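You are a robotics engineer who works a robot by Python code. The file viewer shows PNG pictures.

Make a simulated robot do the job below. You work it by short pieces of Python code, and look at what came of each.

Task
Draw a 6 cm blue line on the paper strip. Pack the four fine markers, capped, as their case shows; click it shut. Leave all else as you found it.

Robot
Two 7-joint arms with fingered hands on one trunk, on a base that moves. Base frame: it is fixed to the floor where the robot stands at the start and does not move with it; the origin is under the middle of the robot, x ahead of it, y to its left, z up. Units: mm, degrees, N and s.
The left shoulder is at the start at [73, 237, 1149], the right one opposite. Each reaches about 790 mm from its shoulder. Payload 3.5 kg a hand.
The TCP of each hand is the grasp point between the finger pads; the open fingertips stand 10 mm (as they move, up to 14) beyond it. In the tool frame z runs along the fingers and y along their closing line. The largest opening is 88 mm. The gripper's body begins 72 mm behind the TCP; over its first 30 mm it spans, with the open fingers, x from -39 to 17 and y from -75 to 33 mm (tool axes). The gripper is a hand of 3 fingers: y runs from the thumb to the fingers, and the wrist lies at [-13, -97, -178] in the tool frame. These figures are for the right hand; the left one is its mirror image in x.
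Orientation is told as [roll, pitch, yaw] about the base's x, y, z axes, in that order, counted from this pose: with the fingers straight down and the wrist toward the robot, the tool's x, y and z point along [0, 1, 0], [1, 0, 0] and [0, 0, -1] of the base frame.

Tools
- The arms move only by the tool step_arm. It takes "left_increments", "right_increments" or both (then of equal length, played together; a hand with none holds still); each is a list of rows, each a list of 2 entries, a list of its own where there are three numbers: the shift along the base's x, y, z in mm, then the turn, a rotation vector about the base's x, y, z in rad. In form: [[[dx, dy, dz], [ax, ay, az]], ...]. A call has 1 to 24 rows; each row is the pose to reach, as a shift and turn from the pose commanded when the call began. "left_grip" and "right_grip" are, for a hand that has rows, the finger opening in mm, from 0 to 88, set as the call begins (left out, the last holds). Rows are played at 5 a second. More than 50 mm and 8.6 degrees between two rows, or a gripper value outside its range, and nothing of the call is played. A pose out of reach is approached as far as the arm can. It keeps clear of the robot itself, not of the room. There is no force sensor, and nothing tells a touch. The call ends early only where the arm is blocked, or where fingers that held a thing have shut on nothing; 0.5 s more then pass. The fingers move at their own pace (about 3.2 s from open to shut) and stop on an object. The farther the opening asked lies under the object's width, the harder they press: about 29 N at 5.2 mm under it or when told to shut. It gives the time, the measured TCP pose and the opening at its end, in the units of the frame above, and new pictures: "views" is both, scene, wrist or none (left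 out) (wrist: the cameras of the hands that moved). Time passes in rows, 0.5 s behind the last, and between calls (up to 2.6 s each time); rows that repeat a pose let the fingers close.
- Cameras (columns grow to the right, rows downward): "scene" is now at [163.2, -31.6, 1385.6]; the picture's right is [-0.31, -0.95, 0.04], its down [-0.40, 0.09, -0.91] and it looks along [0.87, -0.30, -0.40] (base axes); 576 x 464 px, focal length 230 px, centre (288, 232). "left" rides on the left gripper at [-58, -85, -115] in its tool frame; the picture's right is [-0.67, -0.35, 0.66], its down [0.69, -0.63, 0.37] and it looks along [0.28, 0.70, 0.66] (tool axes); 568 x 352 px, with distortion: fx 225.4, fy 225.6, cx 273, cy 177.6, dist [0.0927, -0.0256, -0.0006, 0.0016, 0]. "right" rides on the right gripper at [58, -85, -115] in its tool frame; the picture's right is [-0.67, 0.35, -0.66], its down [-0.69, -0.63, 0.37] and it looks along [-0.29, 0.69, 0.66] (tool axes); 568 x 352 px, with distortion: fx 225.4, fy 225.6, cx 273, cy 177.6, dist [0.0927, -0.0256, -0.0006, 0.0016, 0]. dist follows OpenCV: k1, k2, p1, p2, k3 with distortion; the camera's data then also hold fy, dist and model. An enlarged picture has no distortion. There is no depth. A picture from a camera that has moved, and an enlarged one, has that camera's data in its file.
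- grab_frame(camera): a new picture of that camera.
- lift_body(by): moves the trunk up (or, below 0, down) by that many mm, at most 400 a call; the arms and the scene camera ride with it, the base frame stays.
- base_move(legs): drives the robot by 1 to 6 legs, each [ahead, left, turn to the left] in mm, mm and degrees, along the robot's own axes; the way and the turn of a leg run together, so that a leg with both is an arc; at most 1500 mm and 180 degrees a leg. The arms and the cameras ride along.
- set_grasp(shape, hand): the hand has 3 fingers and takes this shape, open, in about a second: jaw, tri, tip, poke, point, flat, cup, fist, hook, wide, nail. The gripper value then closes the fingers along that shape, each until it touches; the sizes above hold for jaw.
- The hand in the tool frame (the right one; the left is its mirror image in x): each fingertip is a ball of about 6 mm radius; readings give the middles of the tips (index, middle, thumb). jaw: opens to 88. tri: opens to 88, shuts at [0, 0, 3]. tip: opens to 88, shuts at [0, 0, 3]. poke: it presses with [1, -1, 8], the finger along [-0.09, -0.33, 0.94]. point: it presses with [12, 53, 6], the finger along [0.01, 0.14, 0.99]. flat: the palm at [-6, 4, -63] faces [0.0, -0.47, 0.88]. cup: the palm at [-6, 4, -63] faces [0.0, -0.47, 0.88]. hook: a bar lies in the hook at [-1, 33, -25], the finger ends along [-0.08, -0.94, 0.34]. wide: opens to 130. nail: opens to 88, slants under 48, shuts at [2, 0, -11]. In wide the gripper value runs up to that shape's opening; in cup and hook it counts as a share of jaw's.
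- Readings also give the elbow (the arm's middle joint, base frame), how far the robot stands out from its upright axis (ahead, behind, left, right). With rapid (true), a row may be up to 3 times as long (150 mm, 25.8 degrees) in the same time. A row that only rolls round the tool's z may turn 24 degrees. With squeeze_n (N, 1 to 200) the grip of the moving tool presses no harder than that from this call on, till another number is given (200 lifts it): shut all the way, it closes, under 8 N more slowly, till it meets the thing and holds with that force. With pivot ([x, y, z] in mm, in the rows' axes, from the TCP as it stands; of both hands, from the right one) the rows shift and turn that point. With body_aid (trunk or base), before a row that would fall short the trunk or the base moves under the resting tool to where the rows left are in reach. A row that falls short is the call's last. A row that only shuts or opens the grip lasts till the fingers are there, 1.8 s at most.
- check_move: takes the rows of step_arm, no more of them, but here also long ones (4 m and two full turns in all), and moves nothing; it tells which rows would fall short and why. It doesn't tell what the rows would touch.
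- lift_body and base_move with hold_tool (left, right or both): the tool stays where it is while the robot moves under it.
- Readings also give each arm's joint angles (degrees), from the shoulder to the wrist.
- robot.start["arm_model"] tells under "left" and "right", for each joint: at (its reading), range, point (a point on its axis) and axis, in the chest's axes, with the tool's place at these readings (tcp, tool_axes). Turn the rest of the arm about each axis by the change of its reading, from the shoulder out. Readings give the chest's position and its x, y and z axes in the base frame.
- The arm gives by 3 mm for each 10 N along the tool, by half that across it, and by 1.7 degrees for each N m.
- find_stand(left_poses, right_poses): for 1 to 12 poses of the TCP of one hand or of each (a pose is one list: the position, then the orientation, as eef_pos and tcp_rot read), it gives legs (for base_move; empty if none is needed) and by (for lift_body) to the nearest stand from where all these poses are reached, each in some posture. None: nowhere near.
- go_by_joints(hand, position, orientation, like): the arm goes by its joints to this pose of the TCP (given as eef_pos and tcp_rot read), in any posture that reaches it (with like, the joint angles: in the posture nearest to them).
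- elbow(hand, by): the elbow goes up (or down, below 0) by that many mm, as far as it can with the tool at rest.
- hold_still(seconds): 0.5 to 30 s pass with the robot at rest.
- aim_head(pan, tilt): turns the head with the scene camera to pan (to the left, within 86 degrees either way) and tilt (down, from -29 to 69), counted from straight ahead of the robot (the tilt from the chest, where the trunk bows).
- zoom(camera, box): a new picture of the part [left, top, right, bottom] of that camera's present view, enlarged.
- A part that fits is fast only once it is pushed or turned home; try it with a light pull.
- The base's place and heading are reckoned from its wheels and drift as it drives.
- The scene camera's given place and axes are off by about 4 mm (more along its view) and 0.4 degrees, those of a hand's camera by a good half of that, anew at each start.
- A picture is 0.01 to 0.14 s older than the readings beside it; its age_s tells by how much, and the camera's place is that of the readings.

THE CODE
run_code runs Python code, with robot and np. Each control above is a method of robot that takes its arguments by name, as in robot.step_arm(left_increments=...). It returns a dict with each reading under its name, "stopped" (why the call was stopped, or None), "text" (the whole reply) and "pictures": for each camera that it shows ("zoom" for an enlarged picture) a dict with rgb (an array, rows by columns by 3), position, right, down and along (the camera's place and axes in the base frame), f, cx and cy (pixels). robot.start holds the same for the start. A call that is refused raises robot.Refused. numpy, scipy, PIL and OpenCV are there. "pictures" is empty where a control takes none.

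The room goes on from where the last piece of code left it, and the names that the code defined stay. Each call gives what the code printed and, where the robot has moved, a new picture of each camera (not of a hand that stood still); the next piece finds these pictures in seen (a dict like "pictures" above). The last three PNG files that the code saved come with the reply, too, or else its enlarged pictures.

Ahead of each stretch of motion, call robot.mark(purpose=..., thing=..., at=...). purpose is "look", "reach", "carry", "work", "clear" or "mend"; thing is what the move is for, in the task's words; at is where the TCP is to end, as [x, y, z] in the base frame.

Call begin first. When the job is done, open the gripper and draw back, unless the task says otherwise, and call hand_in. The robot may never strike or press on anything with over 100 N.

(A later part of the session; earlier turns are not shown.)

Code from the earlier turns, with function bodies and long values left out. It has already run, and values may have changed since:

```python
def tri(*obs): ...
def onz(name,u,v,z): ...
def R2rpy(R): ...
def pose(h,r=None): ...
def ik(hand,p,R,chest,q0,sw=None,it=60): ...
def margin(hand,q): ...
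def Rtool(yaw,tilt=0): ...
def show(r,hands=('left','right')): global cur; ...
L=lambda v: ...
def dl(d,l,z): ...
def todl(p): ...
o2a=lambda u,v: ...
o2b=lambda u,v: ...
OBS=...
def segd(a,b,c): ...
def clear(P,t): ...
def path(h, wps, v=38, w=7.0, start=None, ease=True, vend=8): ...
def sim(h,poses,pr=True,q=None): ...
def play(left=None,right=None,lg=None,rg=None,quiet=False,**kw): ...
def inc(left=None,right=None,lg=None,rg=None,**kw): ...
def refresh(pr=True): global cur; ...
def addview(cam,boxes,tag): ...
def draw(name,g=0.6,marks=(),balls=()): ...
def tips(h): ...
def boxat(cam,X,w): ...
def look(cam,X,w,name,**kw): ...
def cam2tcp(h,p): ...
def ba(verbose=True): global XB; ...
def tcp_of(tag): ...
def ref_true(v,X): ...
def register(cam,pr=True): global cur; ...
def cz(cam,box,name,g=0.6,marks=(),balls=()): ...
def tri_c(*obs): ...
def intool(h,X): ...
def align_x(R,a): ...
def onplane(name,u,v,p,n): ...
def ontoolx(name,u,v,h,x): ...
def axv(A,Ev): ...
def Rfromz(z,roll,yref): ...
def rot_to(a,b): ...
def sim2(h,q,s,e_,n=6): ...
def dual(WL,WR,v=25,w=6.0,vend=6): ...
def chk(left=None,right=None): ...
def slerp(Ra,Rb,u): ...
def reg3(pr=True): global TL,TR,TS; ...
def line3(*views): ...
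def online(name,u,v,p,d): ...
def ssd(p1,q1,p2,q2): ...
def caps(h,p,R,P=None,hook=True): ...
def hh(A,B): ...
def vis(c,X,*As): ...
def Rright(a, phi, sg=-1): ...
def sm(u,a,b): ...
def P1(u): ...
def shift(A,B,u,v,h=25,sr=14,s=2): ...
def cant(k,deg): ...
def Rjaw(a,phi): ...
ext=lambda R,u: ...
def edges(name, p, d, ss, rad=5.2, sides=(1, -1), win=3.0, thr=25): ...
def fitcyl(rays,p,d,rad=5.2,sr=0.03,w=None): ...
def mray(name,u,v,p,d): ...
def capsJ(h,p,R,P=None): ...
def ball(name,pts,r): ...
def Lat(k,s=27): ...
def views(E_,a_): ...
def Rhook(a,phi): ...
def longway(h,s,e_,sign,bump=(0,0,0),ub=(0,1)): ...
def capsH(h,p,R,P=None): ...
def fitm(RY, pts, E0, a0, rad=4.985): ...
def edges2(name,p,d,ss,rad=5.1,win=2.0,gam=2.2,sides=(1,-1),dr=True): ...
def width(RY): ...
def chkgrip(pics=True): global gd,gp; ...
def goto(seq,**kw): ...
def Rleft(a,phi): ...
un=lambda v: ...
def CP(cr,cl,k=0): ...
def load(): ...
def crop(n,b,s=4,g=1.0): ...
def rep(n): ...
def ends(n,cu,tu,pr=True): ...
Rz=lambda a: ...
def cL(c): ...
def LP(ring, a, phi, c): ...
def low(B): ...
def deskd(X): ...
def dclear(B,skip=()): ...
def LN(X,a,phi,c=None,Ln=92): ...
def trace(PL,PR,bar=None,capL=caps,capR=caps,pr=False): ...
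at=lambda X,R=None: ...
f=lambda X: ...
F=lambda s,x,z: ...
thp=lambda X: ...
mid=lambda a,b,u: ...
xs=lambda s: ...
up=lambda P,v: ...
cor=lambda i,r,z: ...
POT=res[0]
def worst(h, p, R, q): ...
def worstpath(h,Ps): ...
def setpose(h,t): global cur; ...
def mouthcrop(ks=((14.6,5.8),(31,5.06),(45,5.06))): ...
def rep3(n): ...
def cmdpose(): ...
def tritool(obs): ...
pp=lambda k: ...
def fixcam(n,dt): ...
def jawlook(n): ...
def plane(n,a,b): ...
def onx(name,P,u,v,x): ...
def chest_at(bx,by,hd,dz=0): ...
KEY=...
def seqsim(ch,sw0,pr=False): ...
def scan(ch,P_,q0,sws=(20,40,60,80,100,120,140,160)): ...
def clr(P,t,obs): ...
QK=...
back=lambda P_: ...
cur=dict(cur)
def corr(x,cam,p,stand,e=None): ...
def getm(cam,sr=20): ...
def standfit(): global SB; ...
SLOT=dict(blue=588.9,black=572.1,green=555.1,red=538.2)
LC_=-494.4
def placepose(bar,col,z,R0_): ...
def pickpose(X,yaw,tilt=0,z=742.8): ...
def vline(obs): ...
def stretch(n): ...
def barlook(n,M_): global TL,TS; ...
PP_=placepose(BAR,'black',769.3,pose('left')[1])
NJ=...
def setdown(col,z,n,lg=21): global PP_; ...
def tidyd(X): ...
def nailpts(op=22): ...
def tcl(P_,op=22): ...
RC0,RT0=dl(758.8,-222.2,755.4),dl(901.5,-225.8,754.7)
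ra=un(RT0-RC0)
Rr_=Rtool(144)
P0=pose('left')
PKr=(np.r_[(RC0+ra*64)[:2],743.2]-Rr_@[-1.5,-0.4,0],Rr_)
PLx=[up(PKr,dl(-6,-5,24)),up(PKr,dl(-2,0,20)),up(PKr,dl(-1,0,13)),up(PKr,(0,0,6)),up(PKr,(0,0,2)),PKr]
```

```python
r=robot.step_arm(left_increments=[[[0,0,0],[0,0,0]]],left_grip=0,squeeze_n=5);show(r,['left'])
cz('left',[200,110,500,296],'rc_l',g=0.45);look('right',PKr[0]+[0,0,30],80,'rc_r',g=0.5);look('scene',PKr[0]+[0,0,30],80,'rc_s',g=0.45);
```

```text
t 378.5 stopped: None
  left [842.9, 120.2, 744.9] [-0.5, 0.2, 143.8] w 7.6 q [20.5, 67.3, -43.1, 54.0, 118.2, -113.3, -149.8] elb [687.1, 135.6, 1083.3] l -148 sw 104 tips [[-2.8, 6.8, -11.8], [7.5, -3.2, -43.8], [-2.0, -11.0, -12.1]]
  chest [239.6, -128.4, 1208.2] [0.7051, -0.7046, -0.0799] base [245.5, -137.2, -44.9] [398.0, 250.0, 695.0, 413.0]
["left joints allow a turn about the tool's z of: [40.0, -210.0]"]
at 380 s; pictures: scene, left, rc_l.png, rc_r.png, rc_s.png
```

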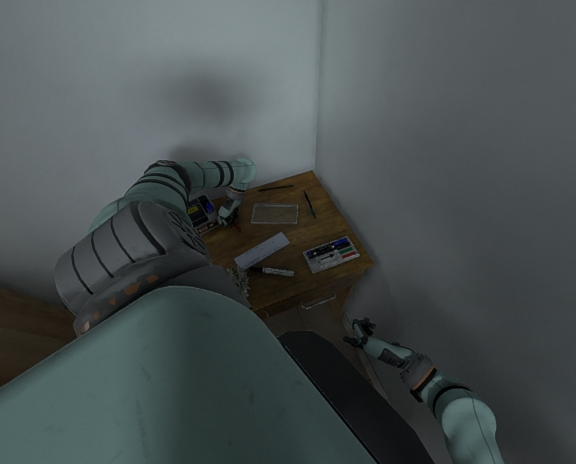

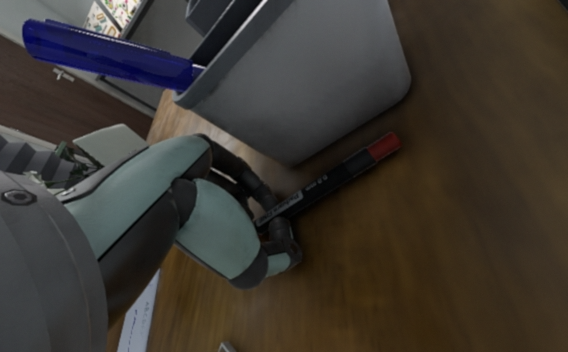

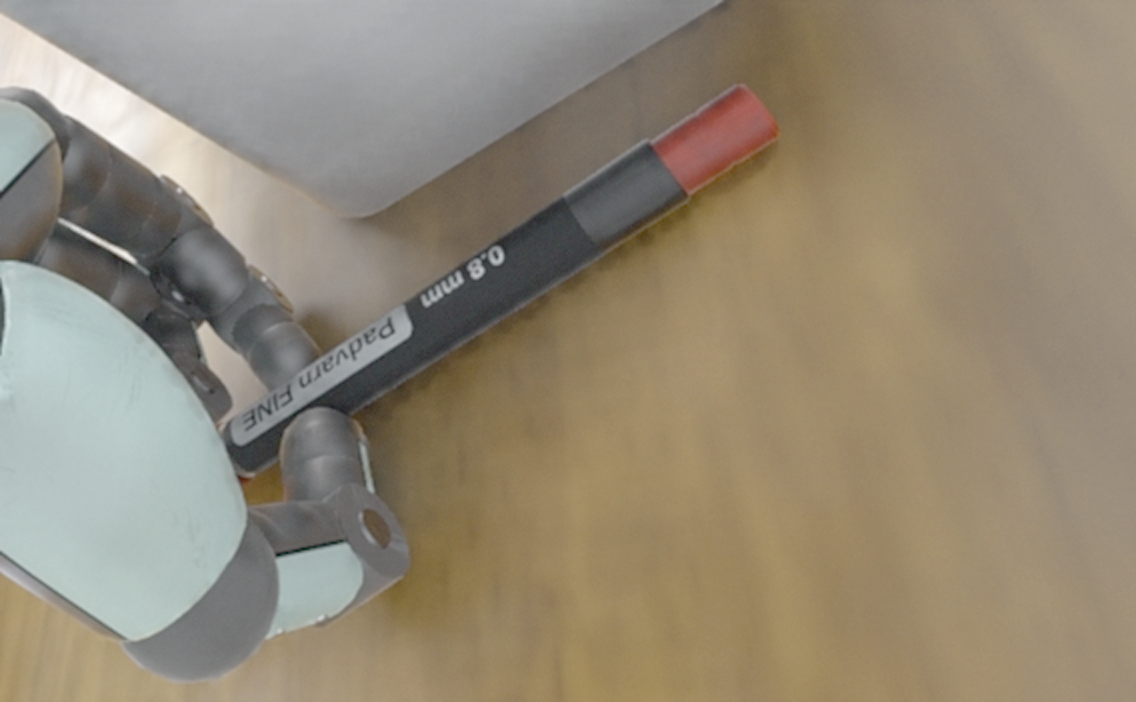

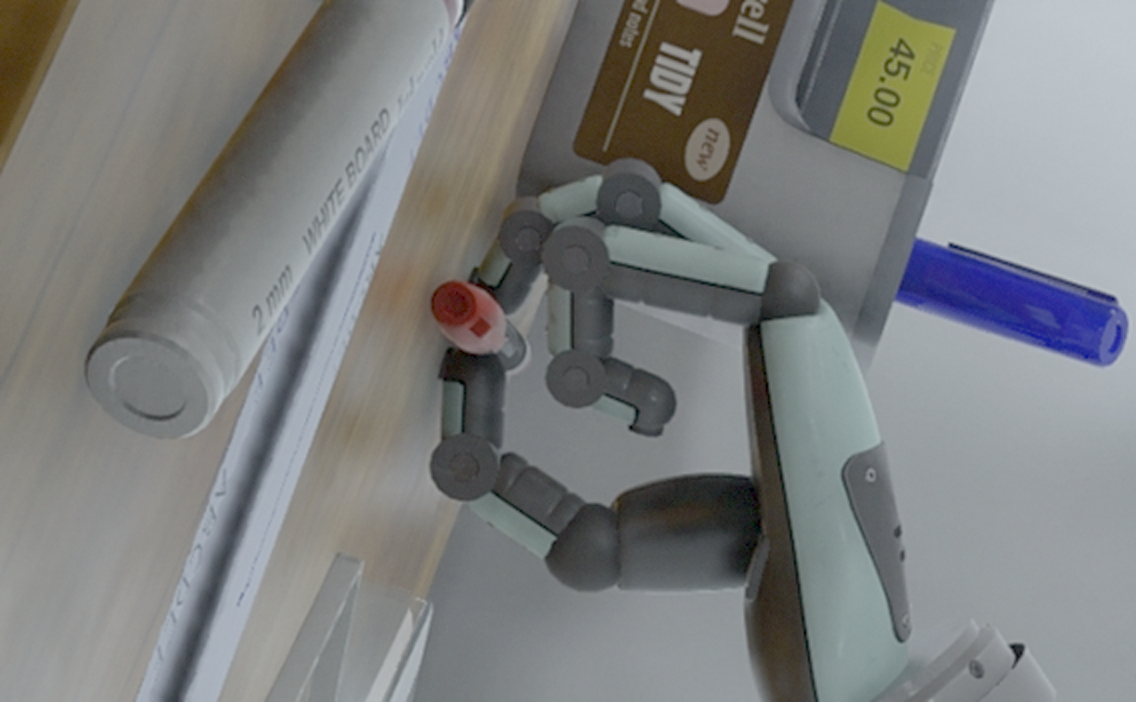

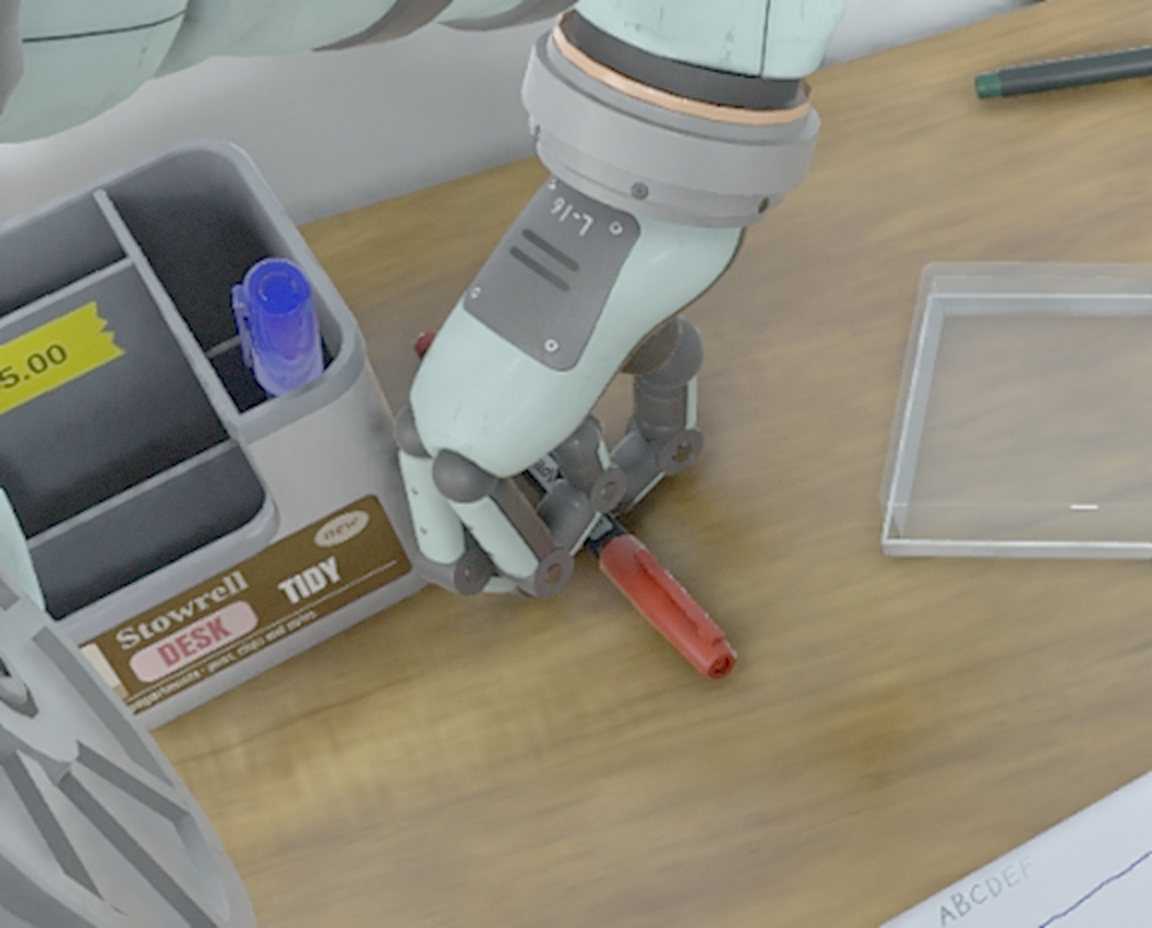

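```python
robot.mark(purpose='carry',thing='red marker',at=L(dl(SLOT['red'],LC_,760)))
setpose('left',PKr[0]);cur['left_tcp_rot']=L(R2rpy(PKr[1]))
PLx=[up(PKr,dl(d_,l_,z_)) for d_,l_,z_ in ((0,0,5),(-1,-1,13),(-5,-6,21),(-13,-15,29),(-22,-24,36))];print([round(tcl(p,6)) for p in PLx])
play(left=PLx);TL=register('left')
cz('left',[170,100,490,298],'rd_l',g=0.45);look('right',PLx[-1][0]+[0,0,30],90,'rd_r',g=0.5);look('scene',PLx[-1][0]+[0,0,30],80,'rd_s',g=0.45);
```

```text
[4, 5, 11, 22, 34]
t 381.1 stopped: None
  left [833.0, 90.2, 777.9] [-0.5, 0.1, 143.8] w 4.7 q [20.6, 72.7, -43.7, 66.8, 124.6, -117.1, -139.0] elb [693.1, 149.7, 1110.5] l -138 sw 105 tips [[-3.1, 7.1, -10.0], [7.0, -3.5, -47.5], [-2.0, -11.0, -12.1]]
  chest [241.5, -128.1, 1208.1] [0.7051, -0.7045, -0.0805] base [245.5, -137.2, -44.9] [413.0, 250.0, 667.0, 413.0]
["left joints allow a turn about the tool's z of: [50.0, -200.0]"]
left reg n 116 e [-0.75 -0.39 -0.71  0.05  0.04  0.04] res 0.05
  tcp [832.83  91.26 776.95] dl [ 800.58 -247.    776.95] [ -0.4    0.09 143.79]
at 384 s; pictures: scene, left, rd_l.png, rd_r.png, rd_s.png
```

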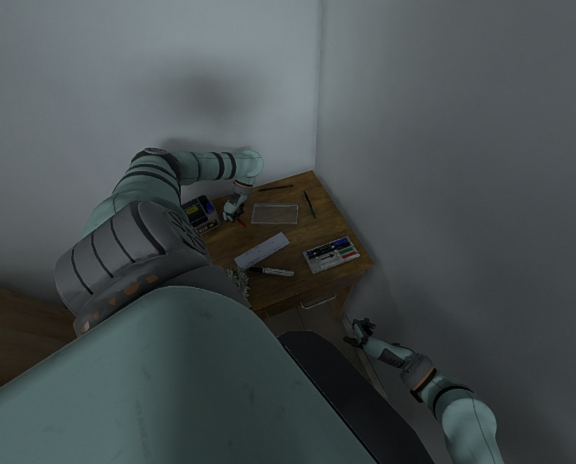

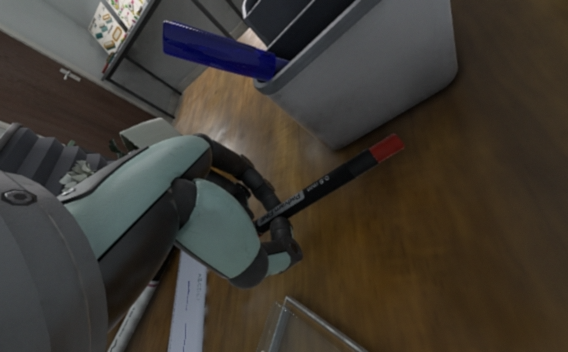

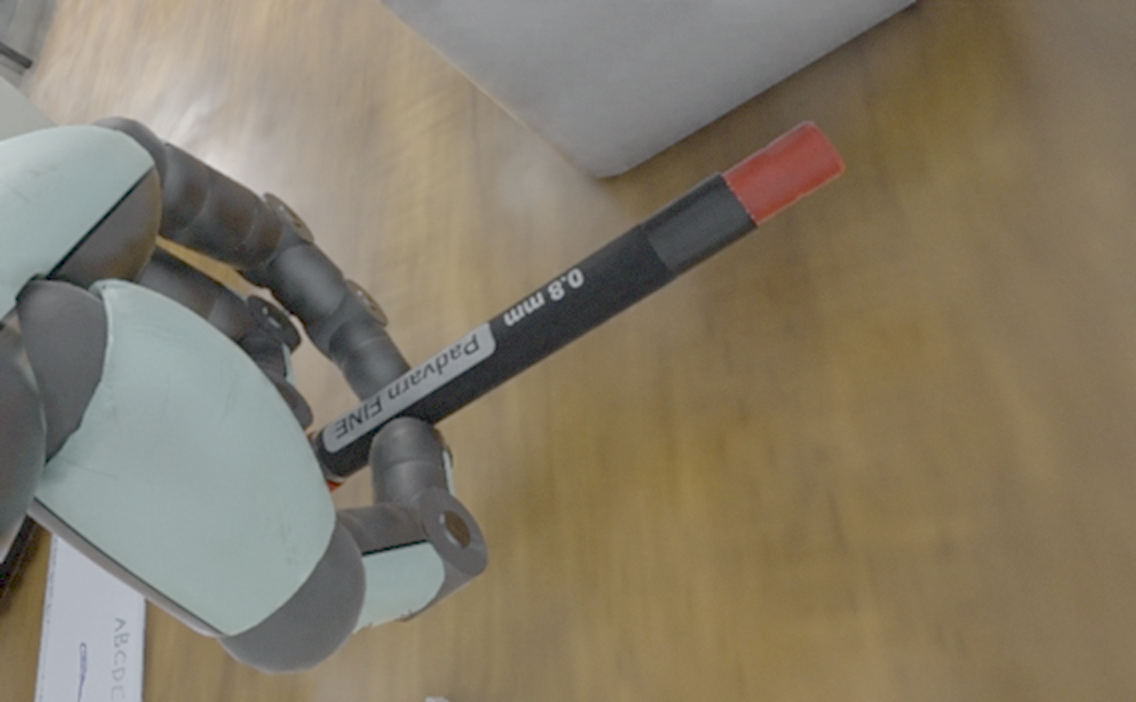

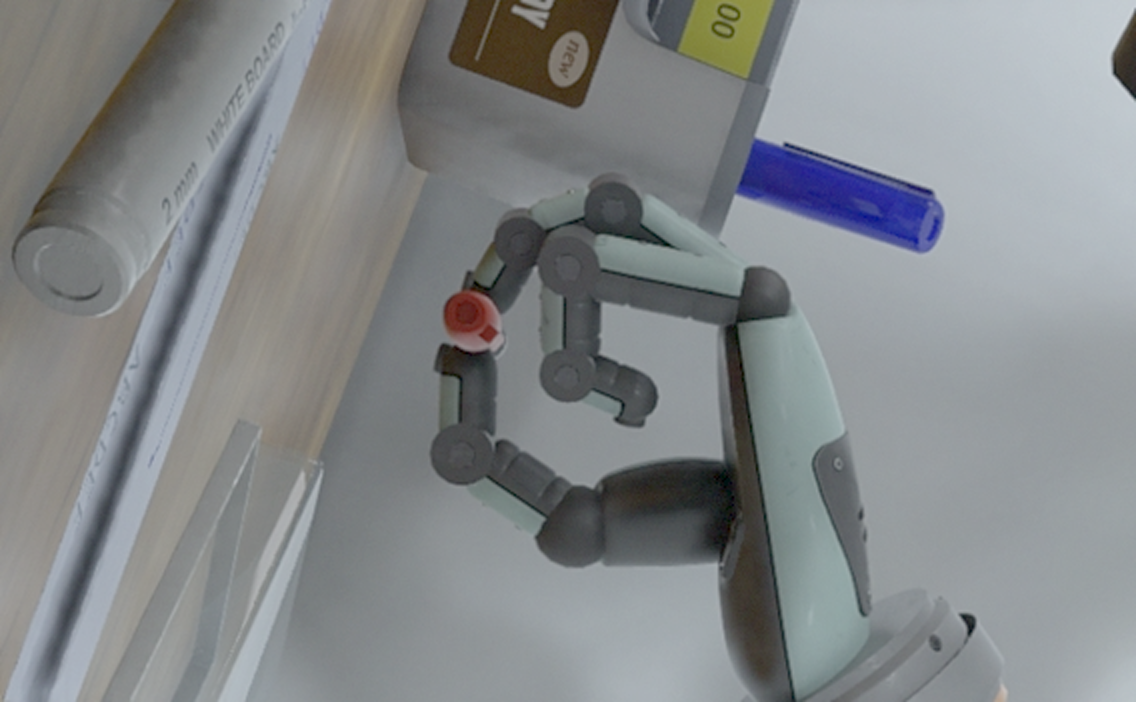

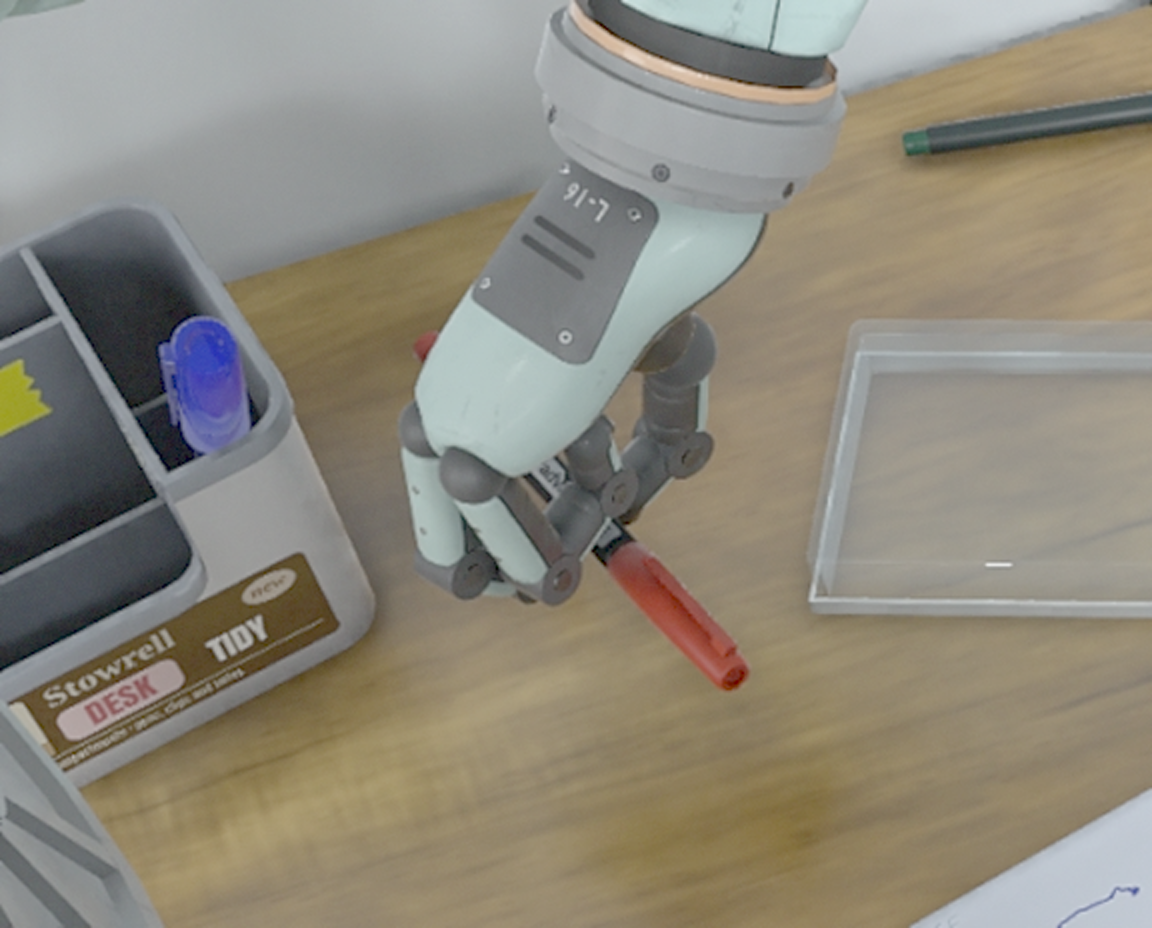

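```python
T,e=tri(('rd_l',829,144),('rd_s',426,343));Ec,e2=tri(('rd_s',735,678),('rd_r',465,309));print(e,e2,np.linalg.norm(T-Ec))
BAR=(intool('left',T),intool('left',Ec));print(BAR)
PP_=placepose(BAR,'red',769,Rtool(-150,3));print(todl(PP_[0]),R2rpy(PP_[1]));print({k:todl(PP_[0]+PP_[1]@v) for k,v in NJ.items()},[todl(PP_[0]+PP_[1]@np.array(t)) for t in cur['left_fingertips']])
PLx=path('left',[(dl(755,-300,795),Rtool(-208,0)),(dl(590,-460,798),Rtool(-162,2)),up(PP_,dl(5,3,23)),up(PP_,(0,0,10))],v=32,w=7.5,vend=6)
print(min(tidyd(p+R@BAR[0]) for p,R in PLx))
trace(PLx,[],capL=capsJ,capR=capsH);worstpath('left',PLx[::2])
if chk(PLx):
    play(left=PLx);barlook('re',dl(555,LC_,775))
```

```text
[0.03 0.03] [0.06 0.06] 142.4705074193394
(array([-80.86, -17.27,  -8.72]), array([ 58.82,  10.68, -11.41]))
[ 537.73 -505.67  758.68] [  -0.49    3.08 -144.91]
{'PIP': array([ 502.28, -508.15,  786.54]), 'DIP': array([ 516.44, -506.1 ,  770.74]), 'thIP': array([ 565.62, -498.  ,  777.75]), 'mPIP': array([ 517.78, -519.21,  783.59]), 'mDIP': array([ 539.07, -512.82,  791.74])} [array([ 529.65, -504.26,  768.31]), array([ 540.16, -512.72,  806.24]), array([ 547.46, -501.71,  771.37])]
42.95590263371113
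15 rows; min [mL mR flowers hh bar deskL deskR elbR sw] [27.0, 34.0, 63.0, 160.0, 0.0, 1.0, 174.0, -407.0, 79.0] end [ 35.  52. -50.  85. 115. -75. -58.] [   7.   24.  -46.  110.  102.  -43. -127.]
left [(104, 72, -117, (63, 68)), (102, 71, -119, (72, 66)), (98, 69, -115, (83, 62)), (94, 66, -108, (92, 58)), (89, 63, -98, (45, 41)), (84, 59, -87, (15, 24)), (81, 54, -76, (4, 21)), (79, 52, -74, (1, 19))]
['every row is in reach']
t 388.9 stopped: None
  left [695.2, -251.4, 769.9] [-0.5, 2.9, -145.3] w 6.2 q [35.0, 53.2, -50.9, 85.9, 116.0, -74.0, -58.6] elb [702.0, 47.9, 1050.8] l -235 sw 81 tips [[-3.6, 7.0, -11.2], [7.0, -3.5, -47.5], [-2.4, -11.1, -12.5]]
  chest [242.5, -130.7, 1207.0] [0.7051, -0.7045, -0.0812] base [245.5, -137.2, -44.9] [493.0, 250.0, 525.0, 413.0]
["left joints allow a turn about the tool's z of: [190.0, -180.0]"]
left reg n 23 e [-0.25 -1.46 -0.03 -0.05  0.    0.03] res 0.04
  tcp [ 695.28 -250.87  769.44] dl [ 538.46 -506.37  769.44] [  -0.39    2.96 -145.21]
[array([ 538.94, -423.85,  779.6 ]), array([ 539.09, -566.32,  779.87])]
at 393 s; pictures: scene, left, re_l.png, re_s.png, re_r.png
```

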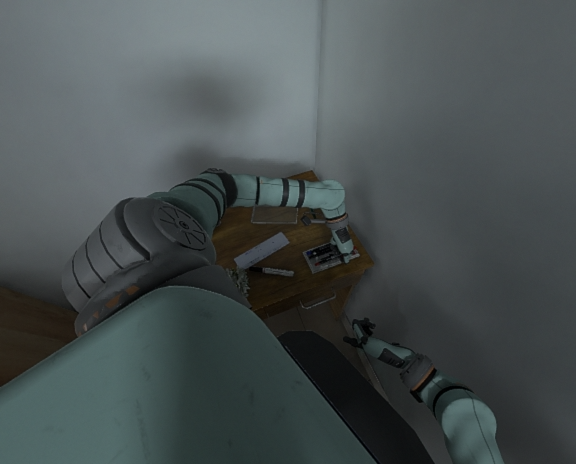

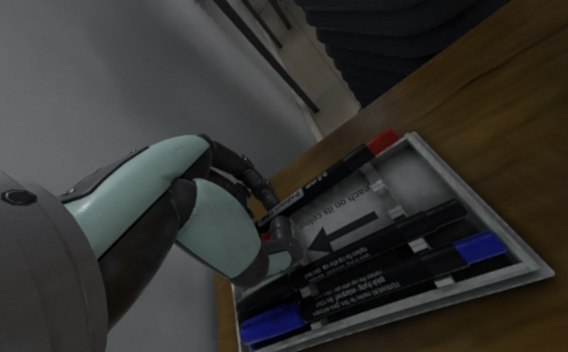

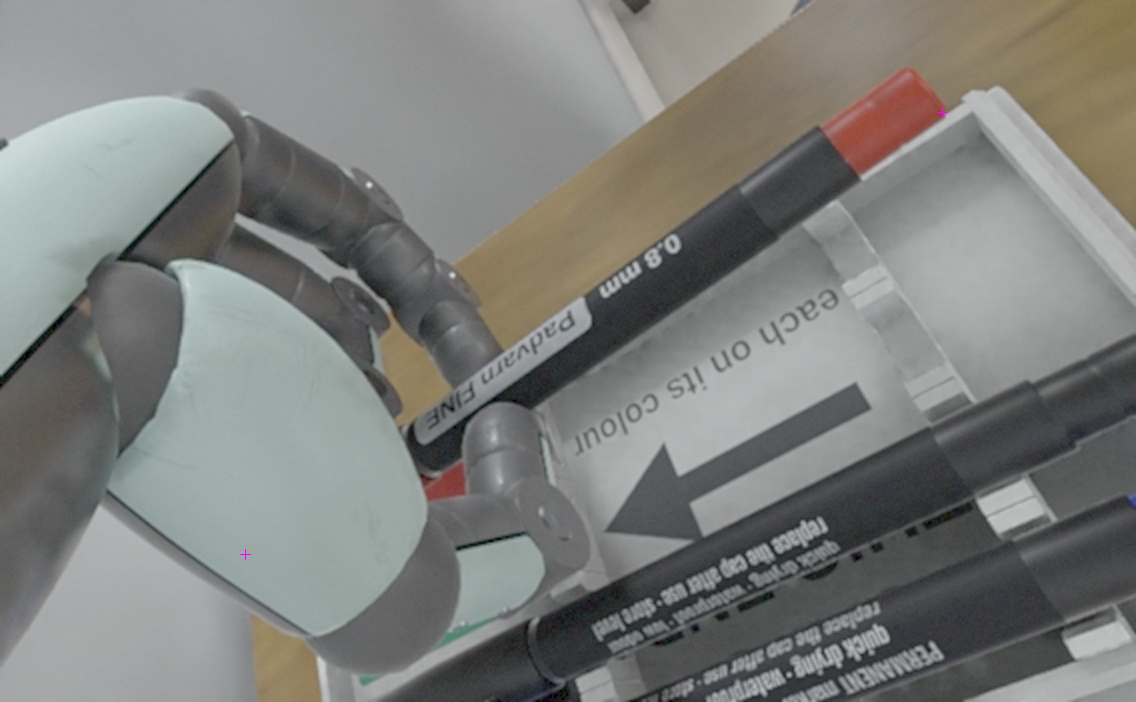

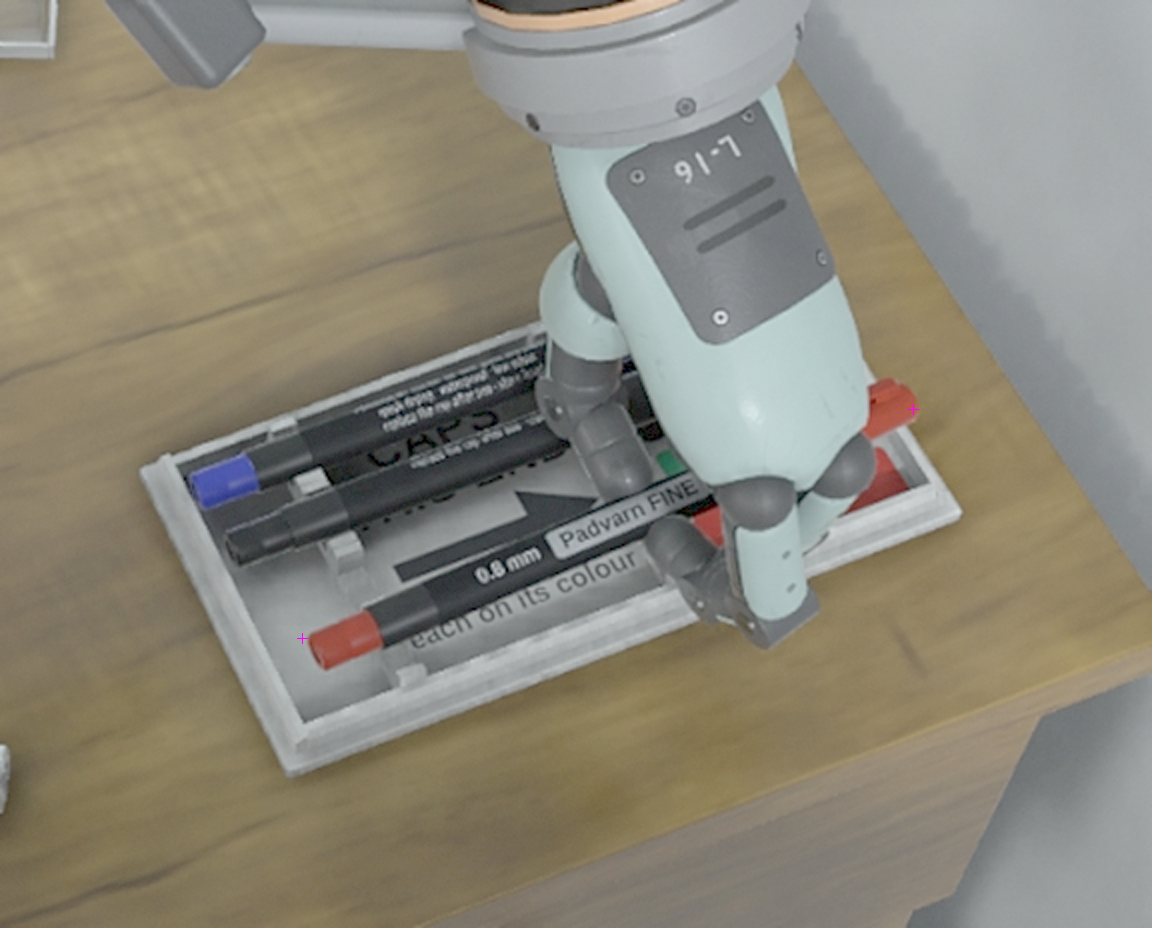

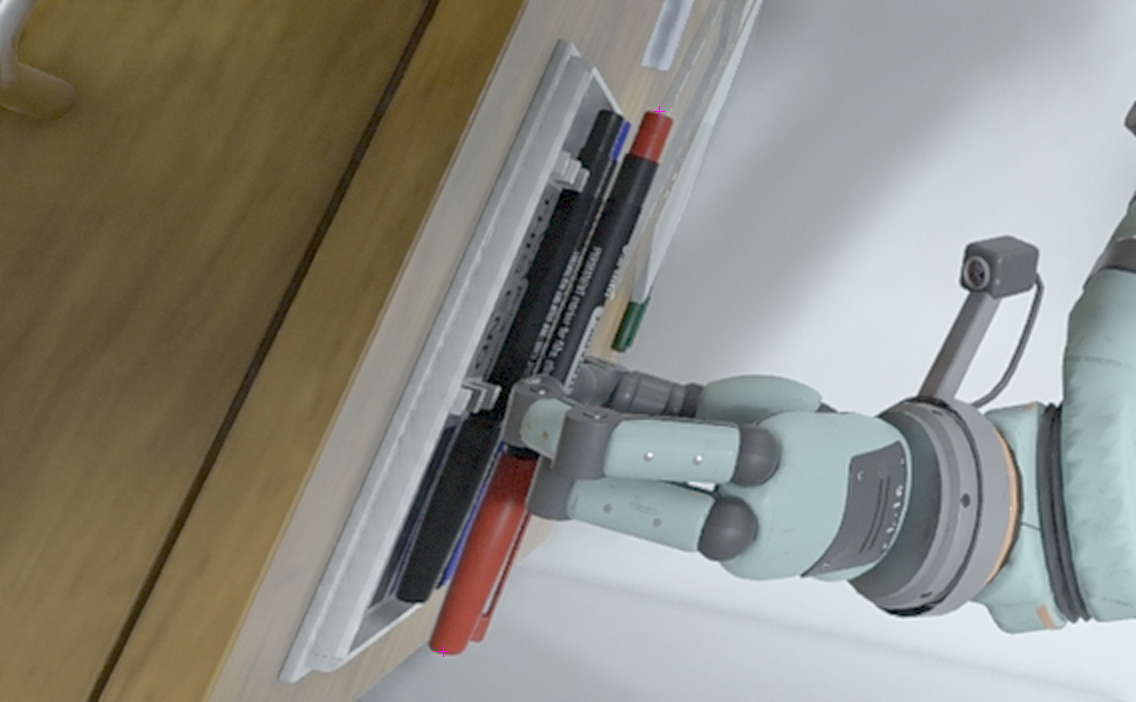

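```python
T,e=tri(('re_l',928,88),('re_s',316,653),('re_r',660,114));Ec,e2=tri(('re_s',911,402),('re_r',446,649));print(todl(T),todl(Ec),e,e2,np.linalg.norm(T-Ec))
g0=(tips('left')[0]+tips('left')[2])/2;print(todl(g0),todl(T+un(g0-T)*142.3))
T2,e=tri(('re_l',756,210),('re_s',430,600));print(todl(T2),e,todl(T+un(T2-T)*142.3))
```

```text
[ 534.91 -424.46  780.34] [ 540.95 -566.48  779.96] [1.12 0.58 0.61] [0.36 0.36] 142.14005630775137
[ 539.29 -503.23  781.4 ] [ 542.82 -566.53  782.25]
[ 536.6  -450.83  780.79] [0.84 0.84] [ 544.03 -566.45  782.79]
at 393 s; pictures: none, as the robot has not moved
```

```python
BAR=(intool('left',dl(535,-424.4,780.3)),intool('left',dl(541.7,-566.5,780.3)))
setdown('red',770.3,'rf')
```

```text
[ -0.6    1.05 -10.  ] [  -0.39    2.96 -147.55]
t 395.8 stopped: None
  left [693.2, -250.8, 759.8] [-0.6, 2.7, -147.5] w 6.2 q [34.9, 51.9, -51.3, 84.0, 116.4, -75.1, -61.3] elb [699.9, 45.5, 1043.7] l -236 sw 80 tips [[-3.6, 7.0, -11.2], [7.0, -3.5, -47.5], [-2.4, -11.1, -12.5]]
  chest [242.4, -130.7, 1207.0] [0.7051, -0.7045, -0.0812] base [245.5, -137.2, -44.9] [494.0, 250.0, 520.0, 413.0]
["left joints allow a turn about the tool's z of: [190.0, -180.0]"]
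t 397.0 stopped: None
  left [693.3, -250.9, 759.9] [-0.6, 2.7, -147.5] w 20.9 q [34.9, 51.9, -51.3, 84.0, 116.4, -75.0, -61.3] elb [699.9, 45.5, 1043.7] l -236 sw 80 tips [[-2.8, 15.8, -10.4], [6.2, -3.5, -42.3], [-1.8, -18.3, -10.8]]
  chest [242.4, -130.8, 1207.0] [0.7051, -0.7045, -0.0812] base [245.5, -137.2, -44.9] [494.0, 250.0, 520.0, 413.0]
["left joints allow a turn about the tool's z of: [190.0, -180.0]"]
at 398 s; pictures: scene, left, rf_l.png, rf_s.png, rf_r.png
```

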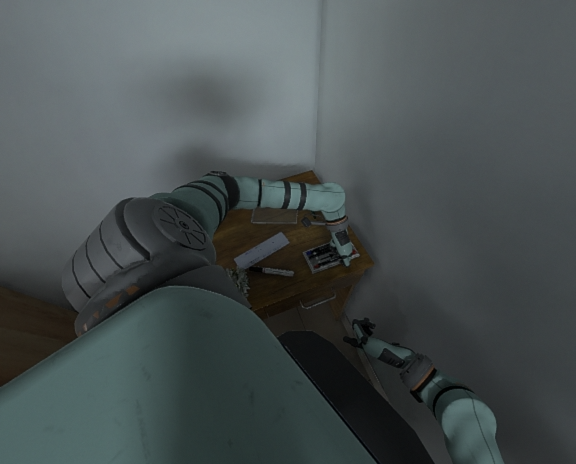

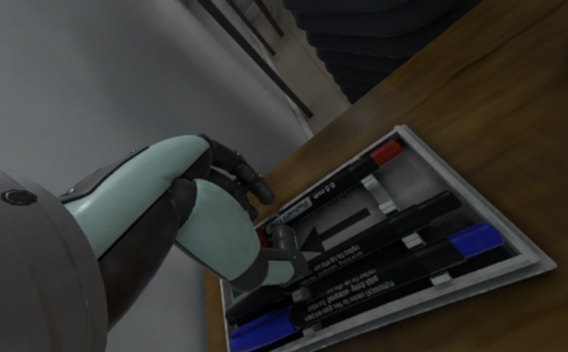

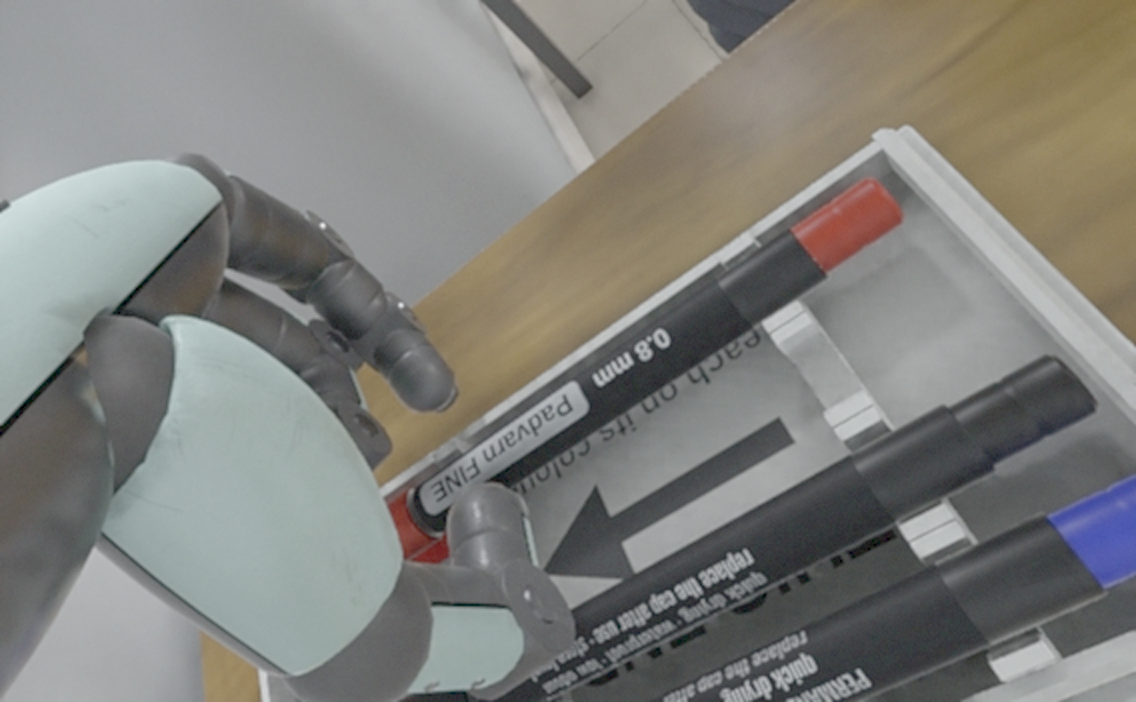

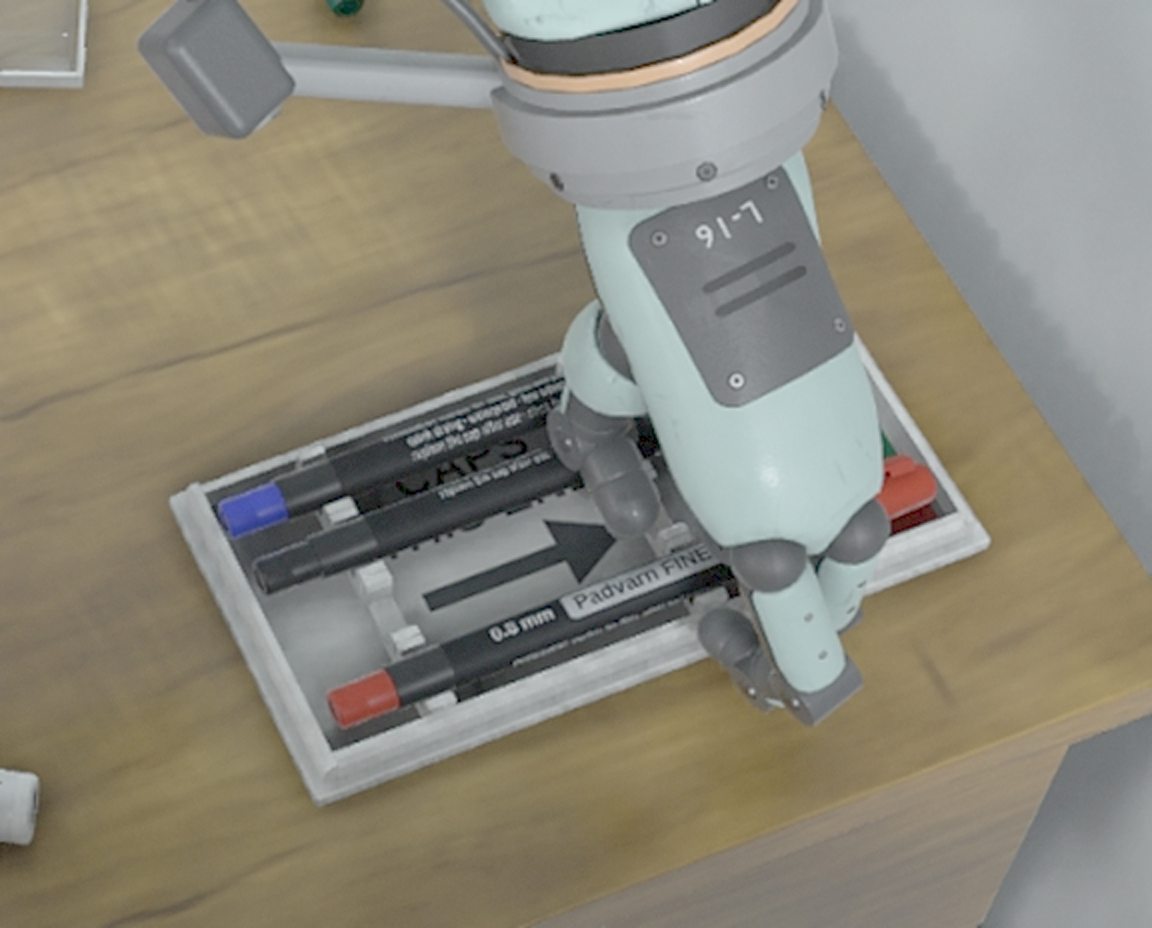

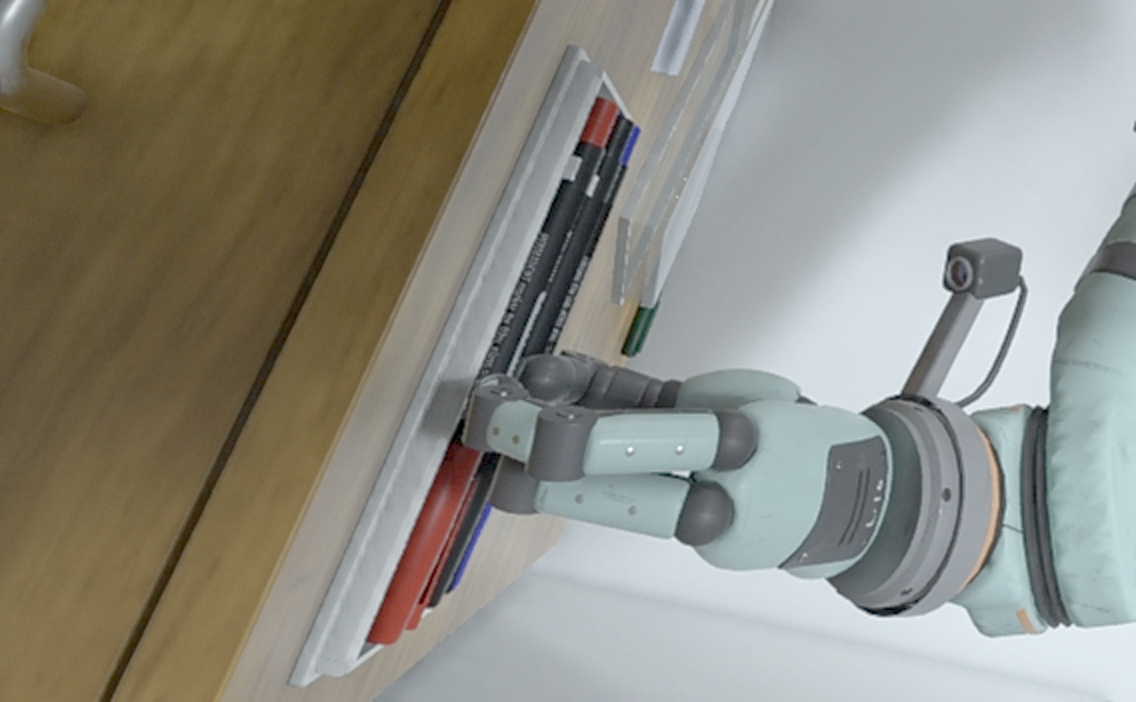

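```python
draw('pt_l2',0.55);draw('pt_s1',0.5);draw('pot_l6',0.55);print(POT if 'POT' in globals() else None)
```

```text
(np.float64(13.779279243156443), 'DBAEC', 3, array([[ 0.98,  0.22,  0.01],
       [-0.11,  0.5 , -0.86],
       [-0.19,  0.84,  0.51]]), array([562.07, 147.62, 793.27]), array([ 1.69, 13.39, 10.57, 26.58,  7.29, 16.97,  9.22,  9.62]))
at 398 s; pictures: pt_l2.png, pt_s1.png, pot_l6.png
```

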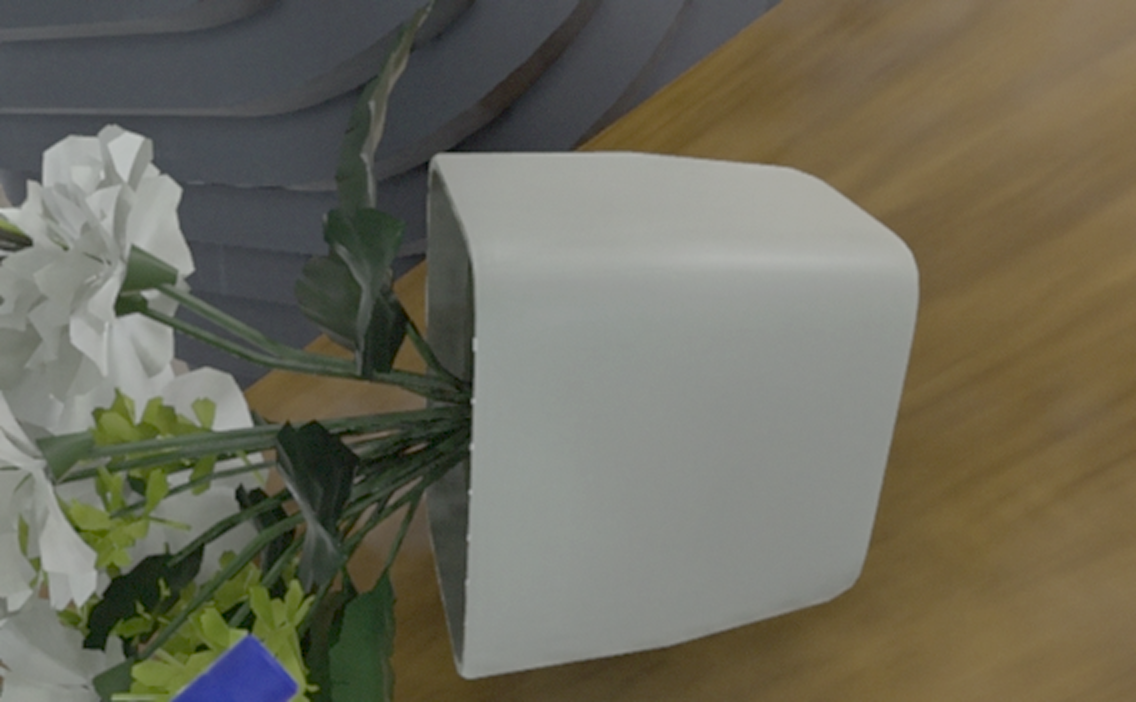

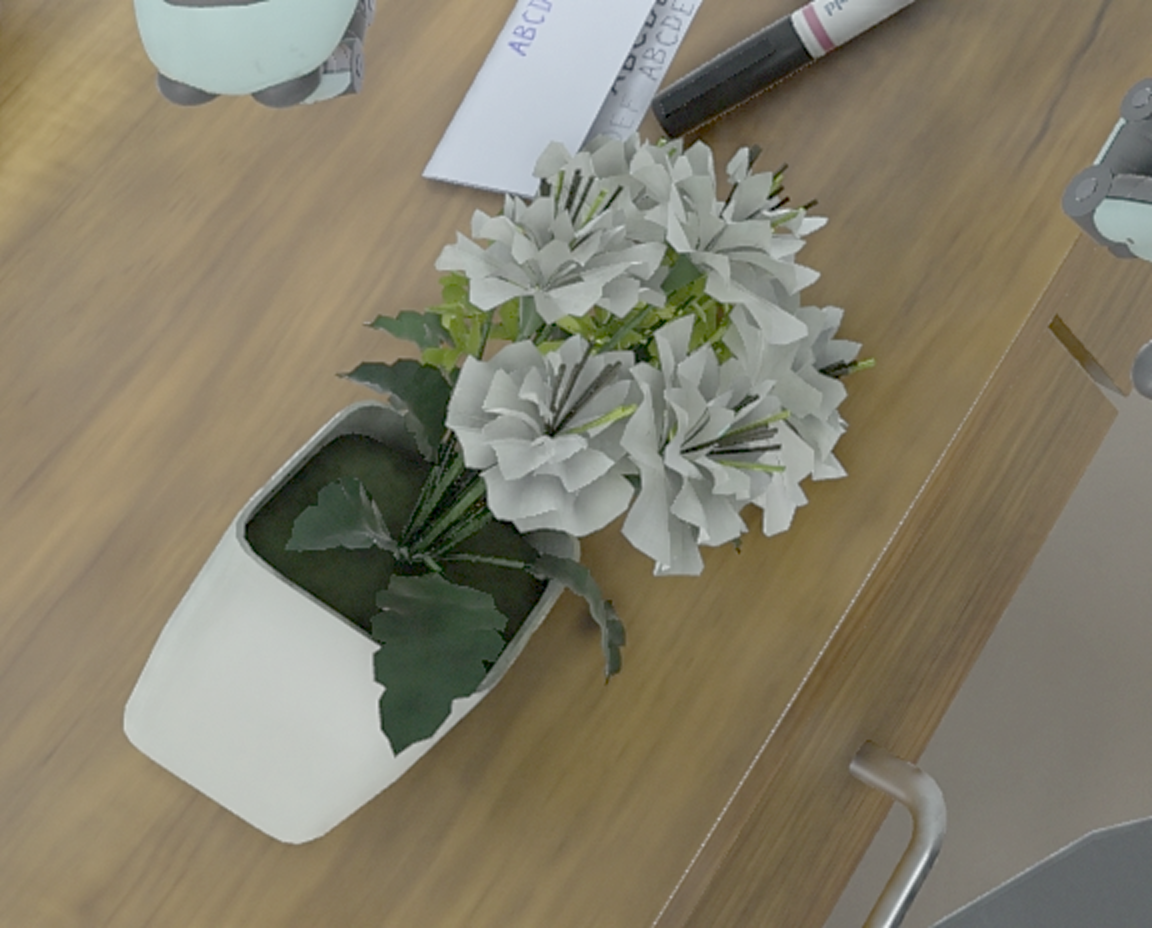

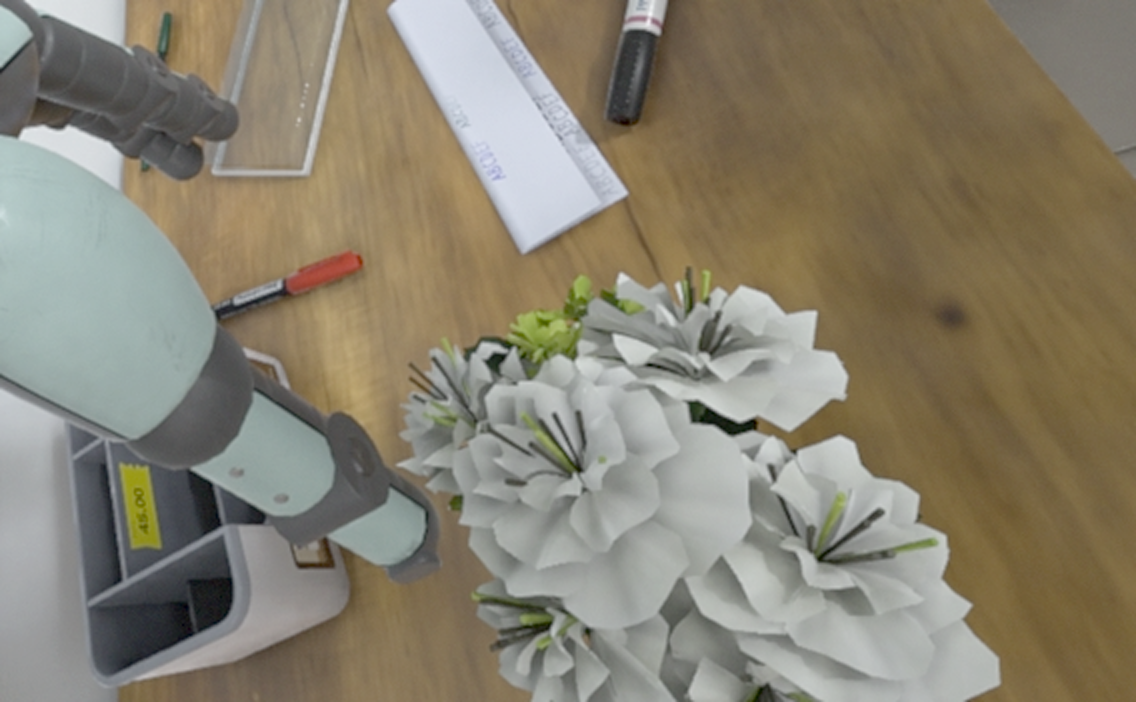

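```python
def wclr(ch,P_,q0):
    q1,e,P=ik('left',*P_,ch,q0);o=[]
    for sw in (-10,5,20,35,50,65):
        q,e,P=ik('left',*P_,ch,q1,sw=sw,it=25)
        if margin('left',q)>0:o.append(clr(P,P_[0],OBS))
    return int(min(o)) if o else None
for sd,sl,dz in [(411,-176,0),(411,-176,60),(350,-176,0),(300,-176,0),(250,-176,0),(300,-120,0),(250,-120,0),(300,-60,-40),(250,-200,-40),(200,-200,-60),(200,-150,-60),(411,-60,0),(350,-60,0)]:
    b=dl(170+sd-411,-220+sl+176,0);ch=chest_at(b[0],b[1],-45,dz)
    print((sd,sl,dz),'lpl',[(a[0],a[1]) for a in scan(ch,KEY['lpl'],QK['gpl'],sws=(30,45,60,75))],wclr(ch,KEY['lpl'],QK['gpl']),'lpick',[(a[0],a[1]) for a in scan(ch,KEY['lpick'],QK['lpick'],sws=(60,90))],wclr(ch,KEY['lpick'],QK['lpick']),'gpick',scan(ch,KEY['gpick'],QK['gpick'],sws=(80,))[0][1])
```

```text
(411, -176, 0) lpl [(30, 27), (45, 12), (60, 1), (75, -6)] -12 lpick [(60, 49), (90, 48)] -34 gpick 52
(411, -176, 60) lpl [(30, 32), (45, 20), (60, 9), (75, 0)] 35 lpick [(60, 60), (90, 60)] 6 gpick 29
(350, -176, 0) lpl [(30, 42), (45, 29), (60, 18), (75, 9)] 6 lpick [(60, 62), (90, 62)] -20 gpick None
(300, -176, 0) lpl [(30, 45), (45, 41), (60, 30), (75, 21)] 29 lpick [(60, 65), (90, 66)] -2 gpick None
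(250, -176, 0) lpl [(30, 46), (45, 51), (60, 41), (75, 33)] 50 lpick [(60, 46), (90, 47)] 22 gpick None
(300, -120, 0) lpl [(30, 44), (45, 41), (60, 32), (75, 24)] 36 lpick [(60, 57), (90, 57)] 3 gpick None
(250, -120, 0) lpl [(30, 45), (45, 51), (60, 42), (75, 35)] 59 lpick [(60, 34), (90, 34)] 38 gpick None
(300, -60, -40) lpl [(30, 42), (45, 41), (60, 33), (75, 27)] 28 lpick [(60, 53), (90, 54)] -6 gpick None
(250, -200, -40) lpl [(30, 45), (45, 45), (60, 39), (75, 30)] 23 lpick [(60, 59), (90, 59)] -7 gpick None
(200, -200, -60) lpl [(30, 50), (45, 50), (60, 49), (75, 40)] 41 lpick [(60, 39), (90, 40)] 16 gpick None
(200, -150, -60) lpl [(30, 50), (45, 54), (60, 48), (75, 41)] 44 lpick [(60, 27), (90, 28)] 30 gpick None
(411, -60, 0) lpl [(30, 33), (45, 23), (60, 14), (75, 9)] 17 lpick [(60, 65), (90, 64)] -20 gpick None
(350, -60, 0) lpl [(30, 38), (45, 35), (60, 27), (75, 20)] 36 lpick [(60, 61), (90, 61)] -2 gpick None
at 398 s; pictures: none, as the robot has not moved
```

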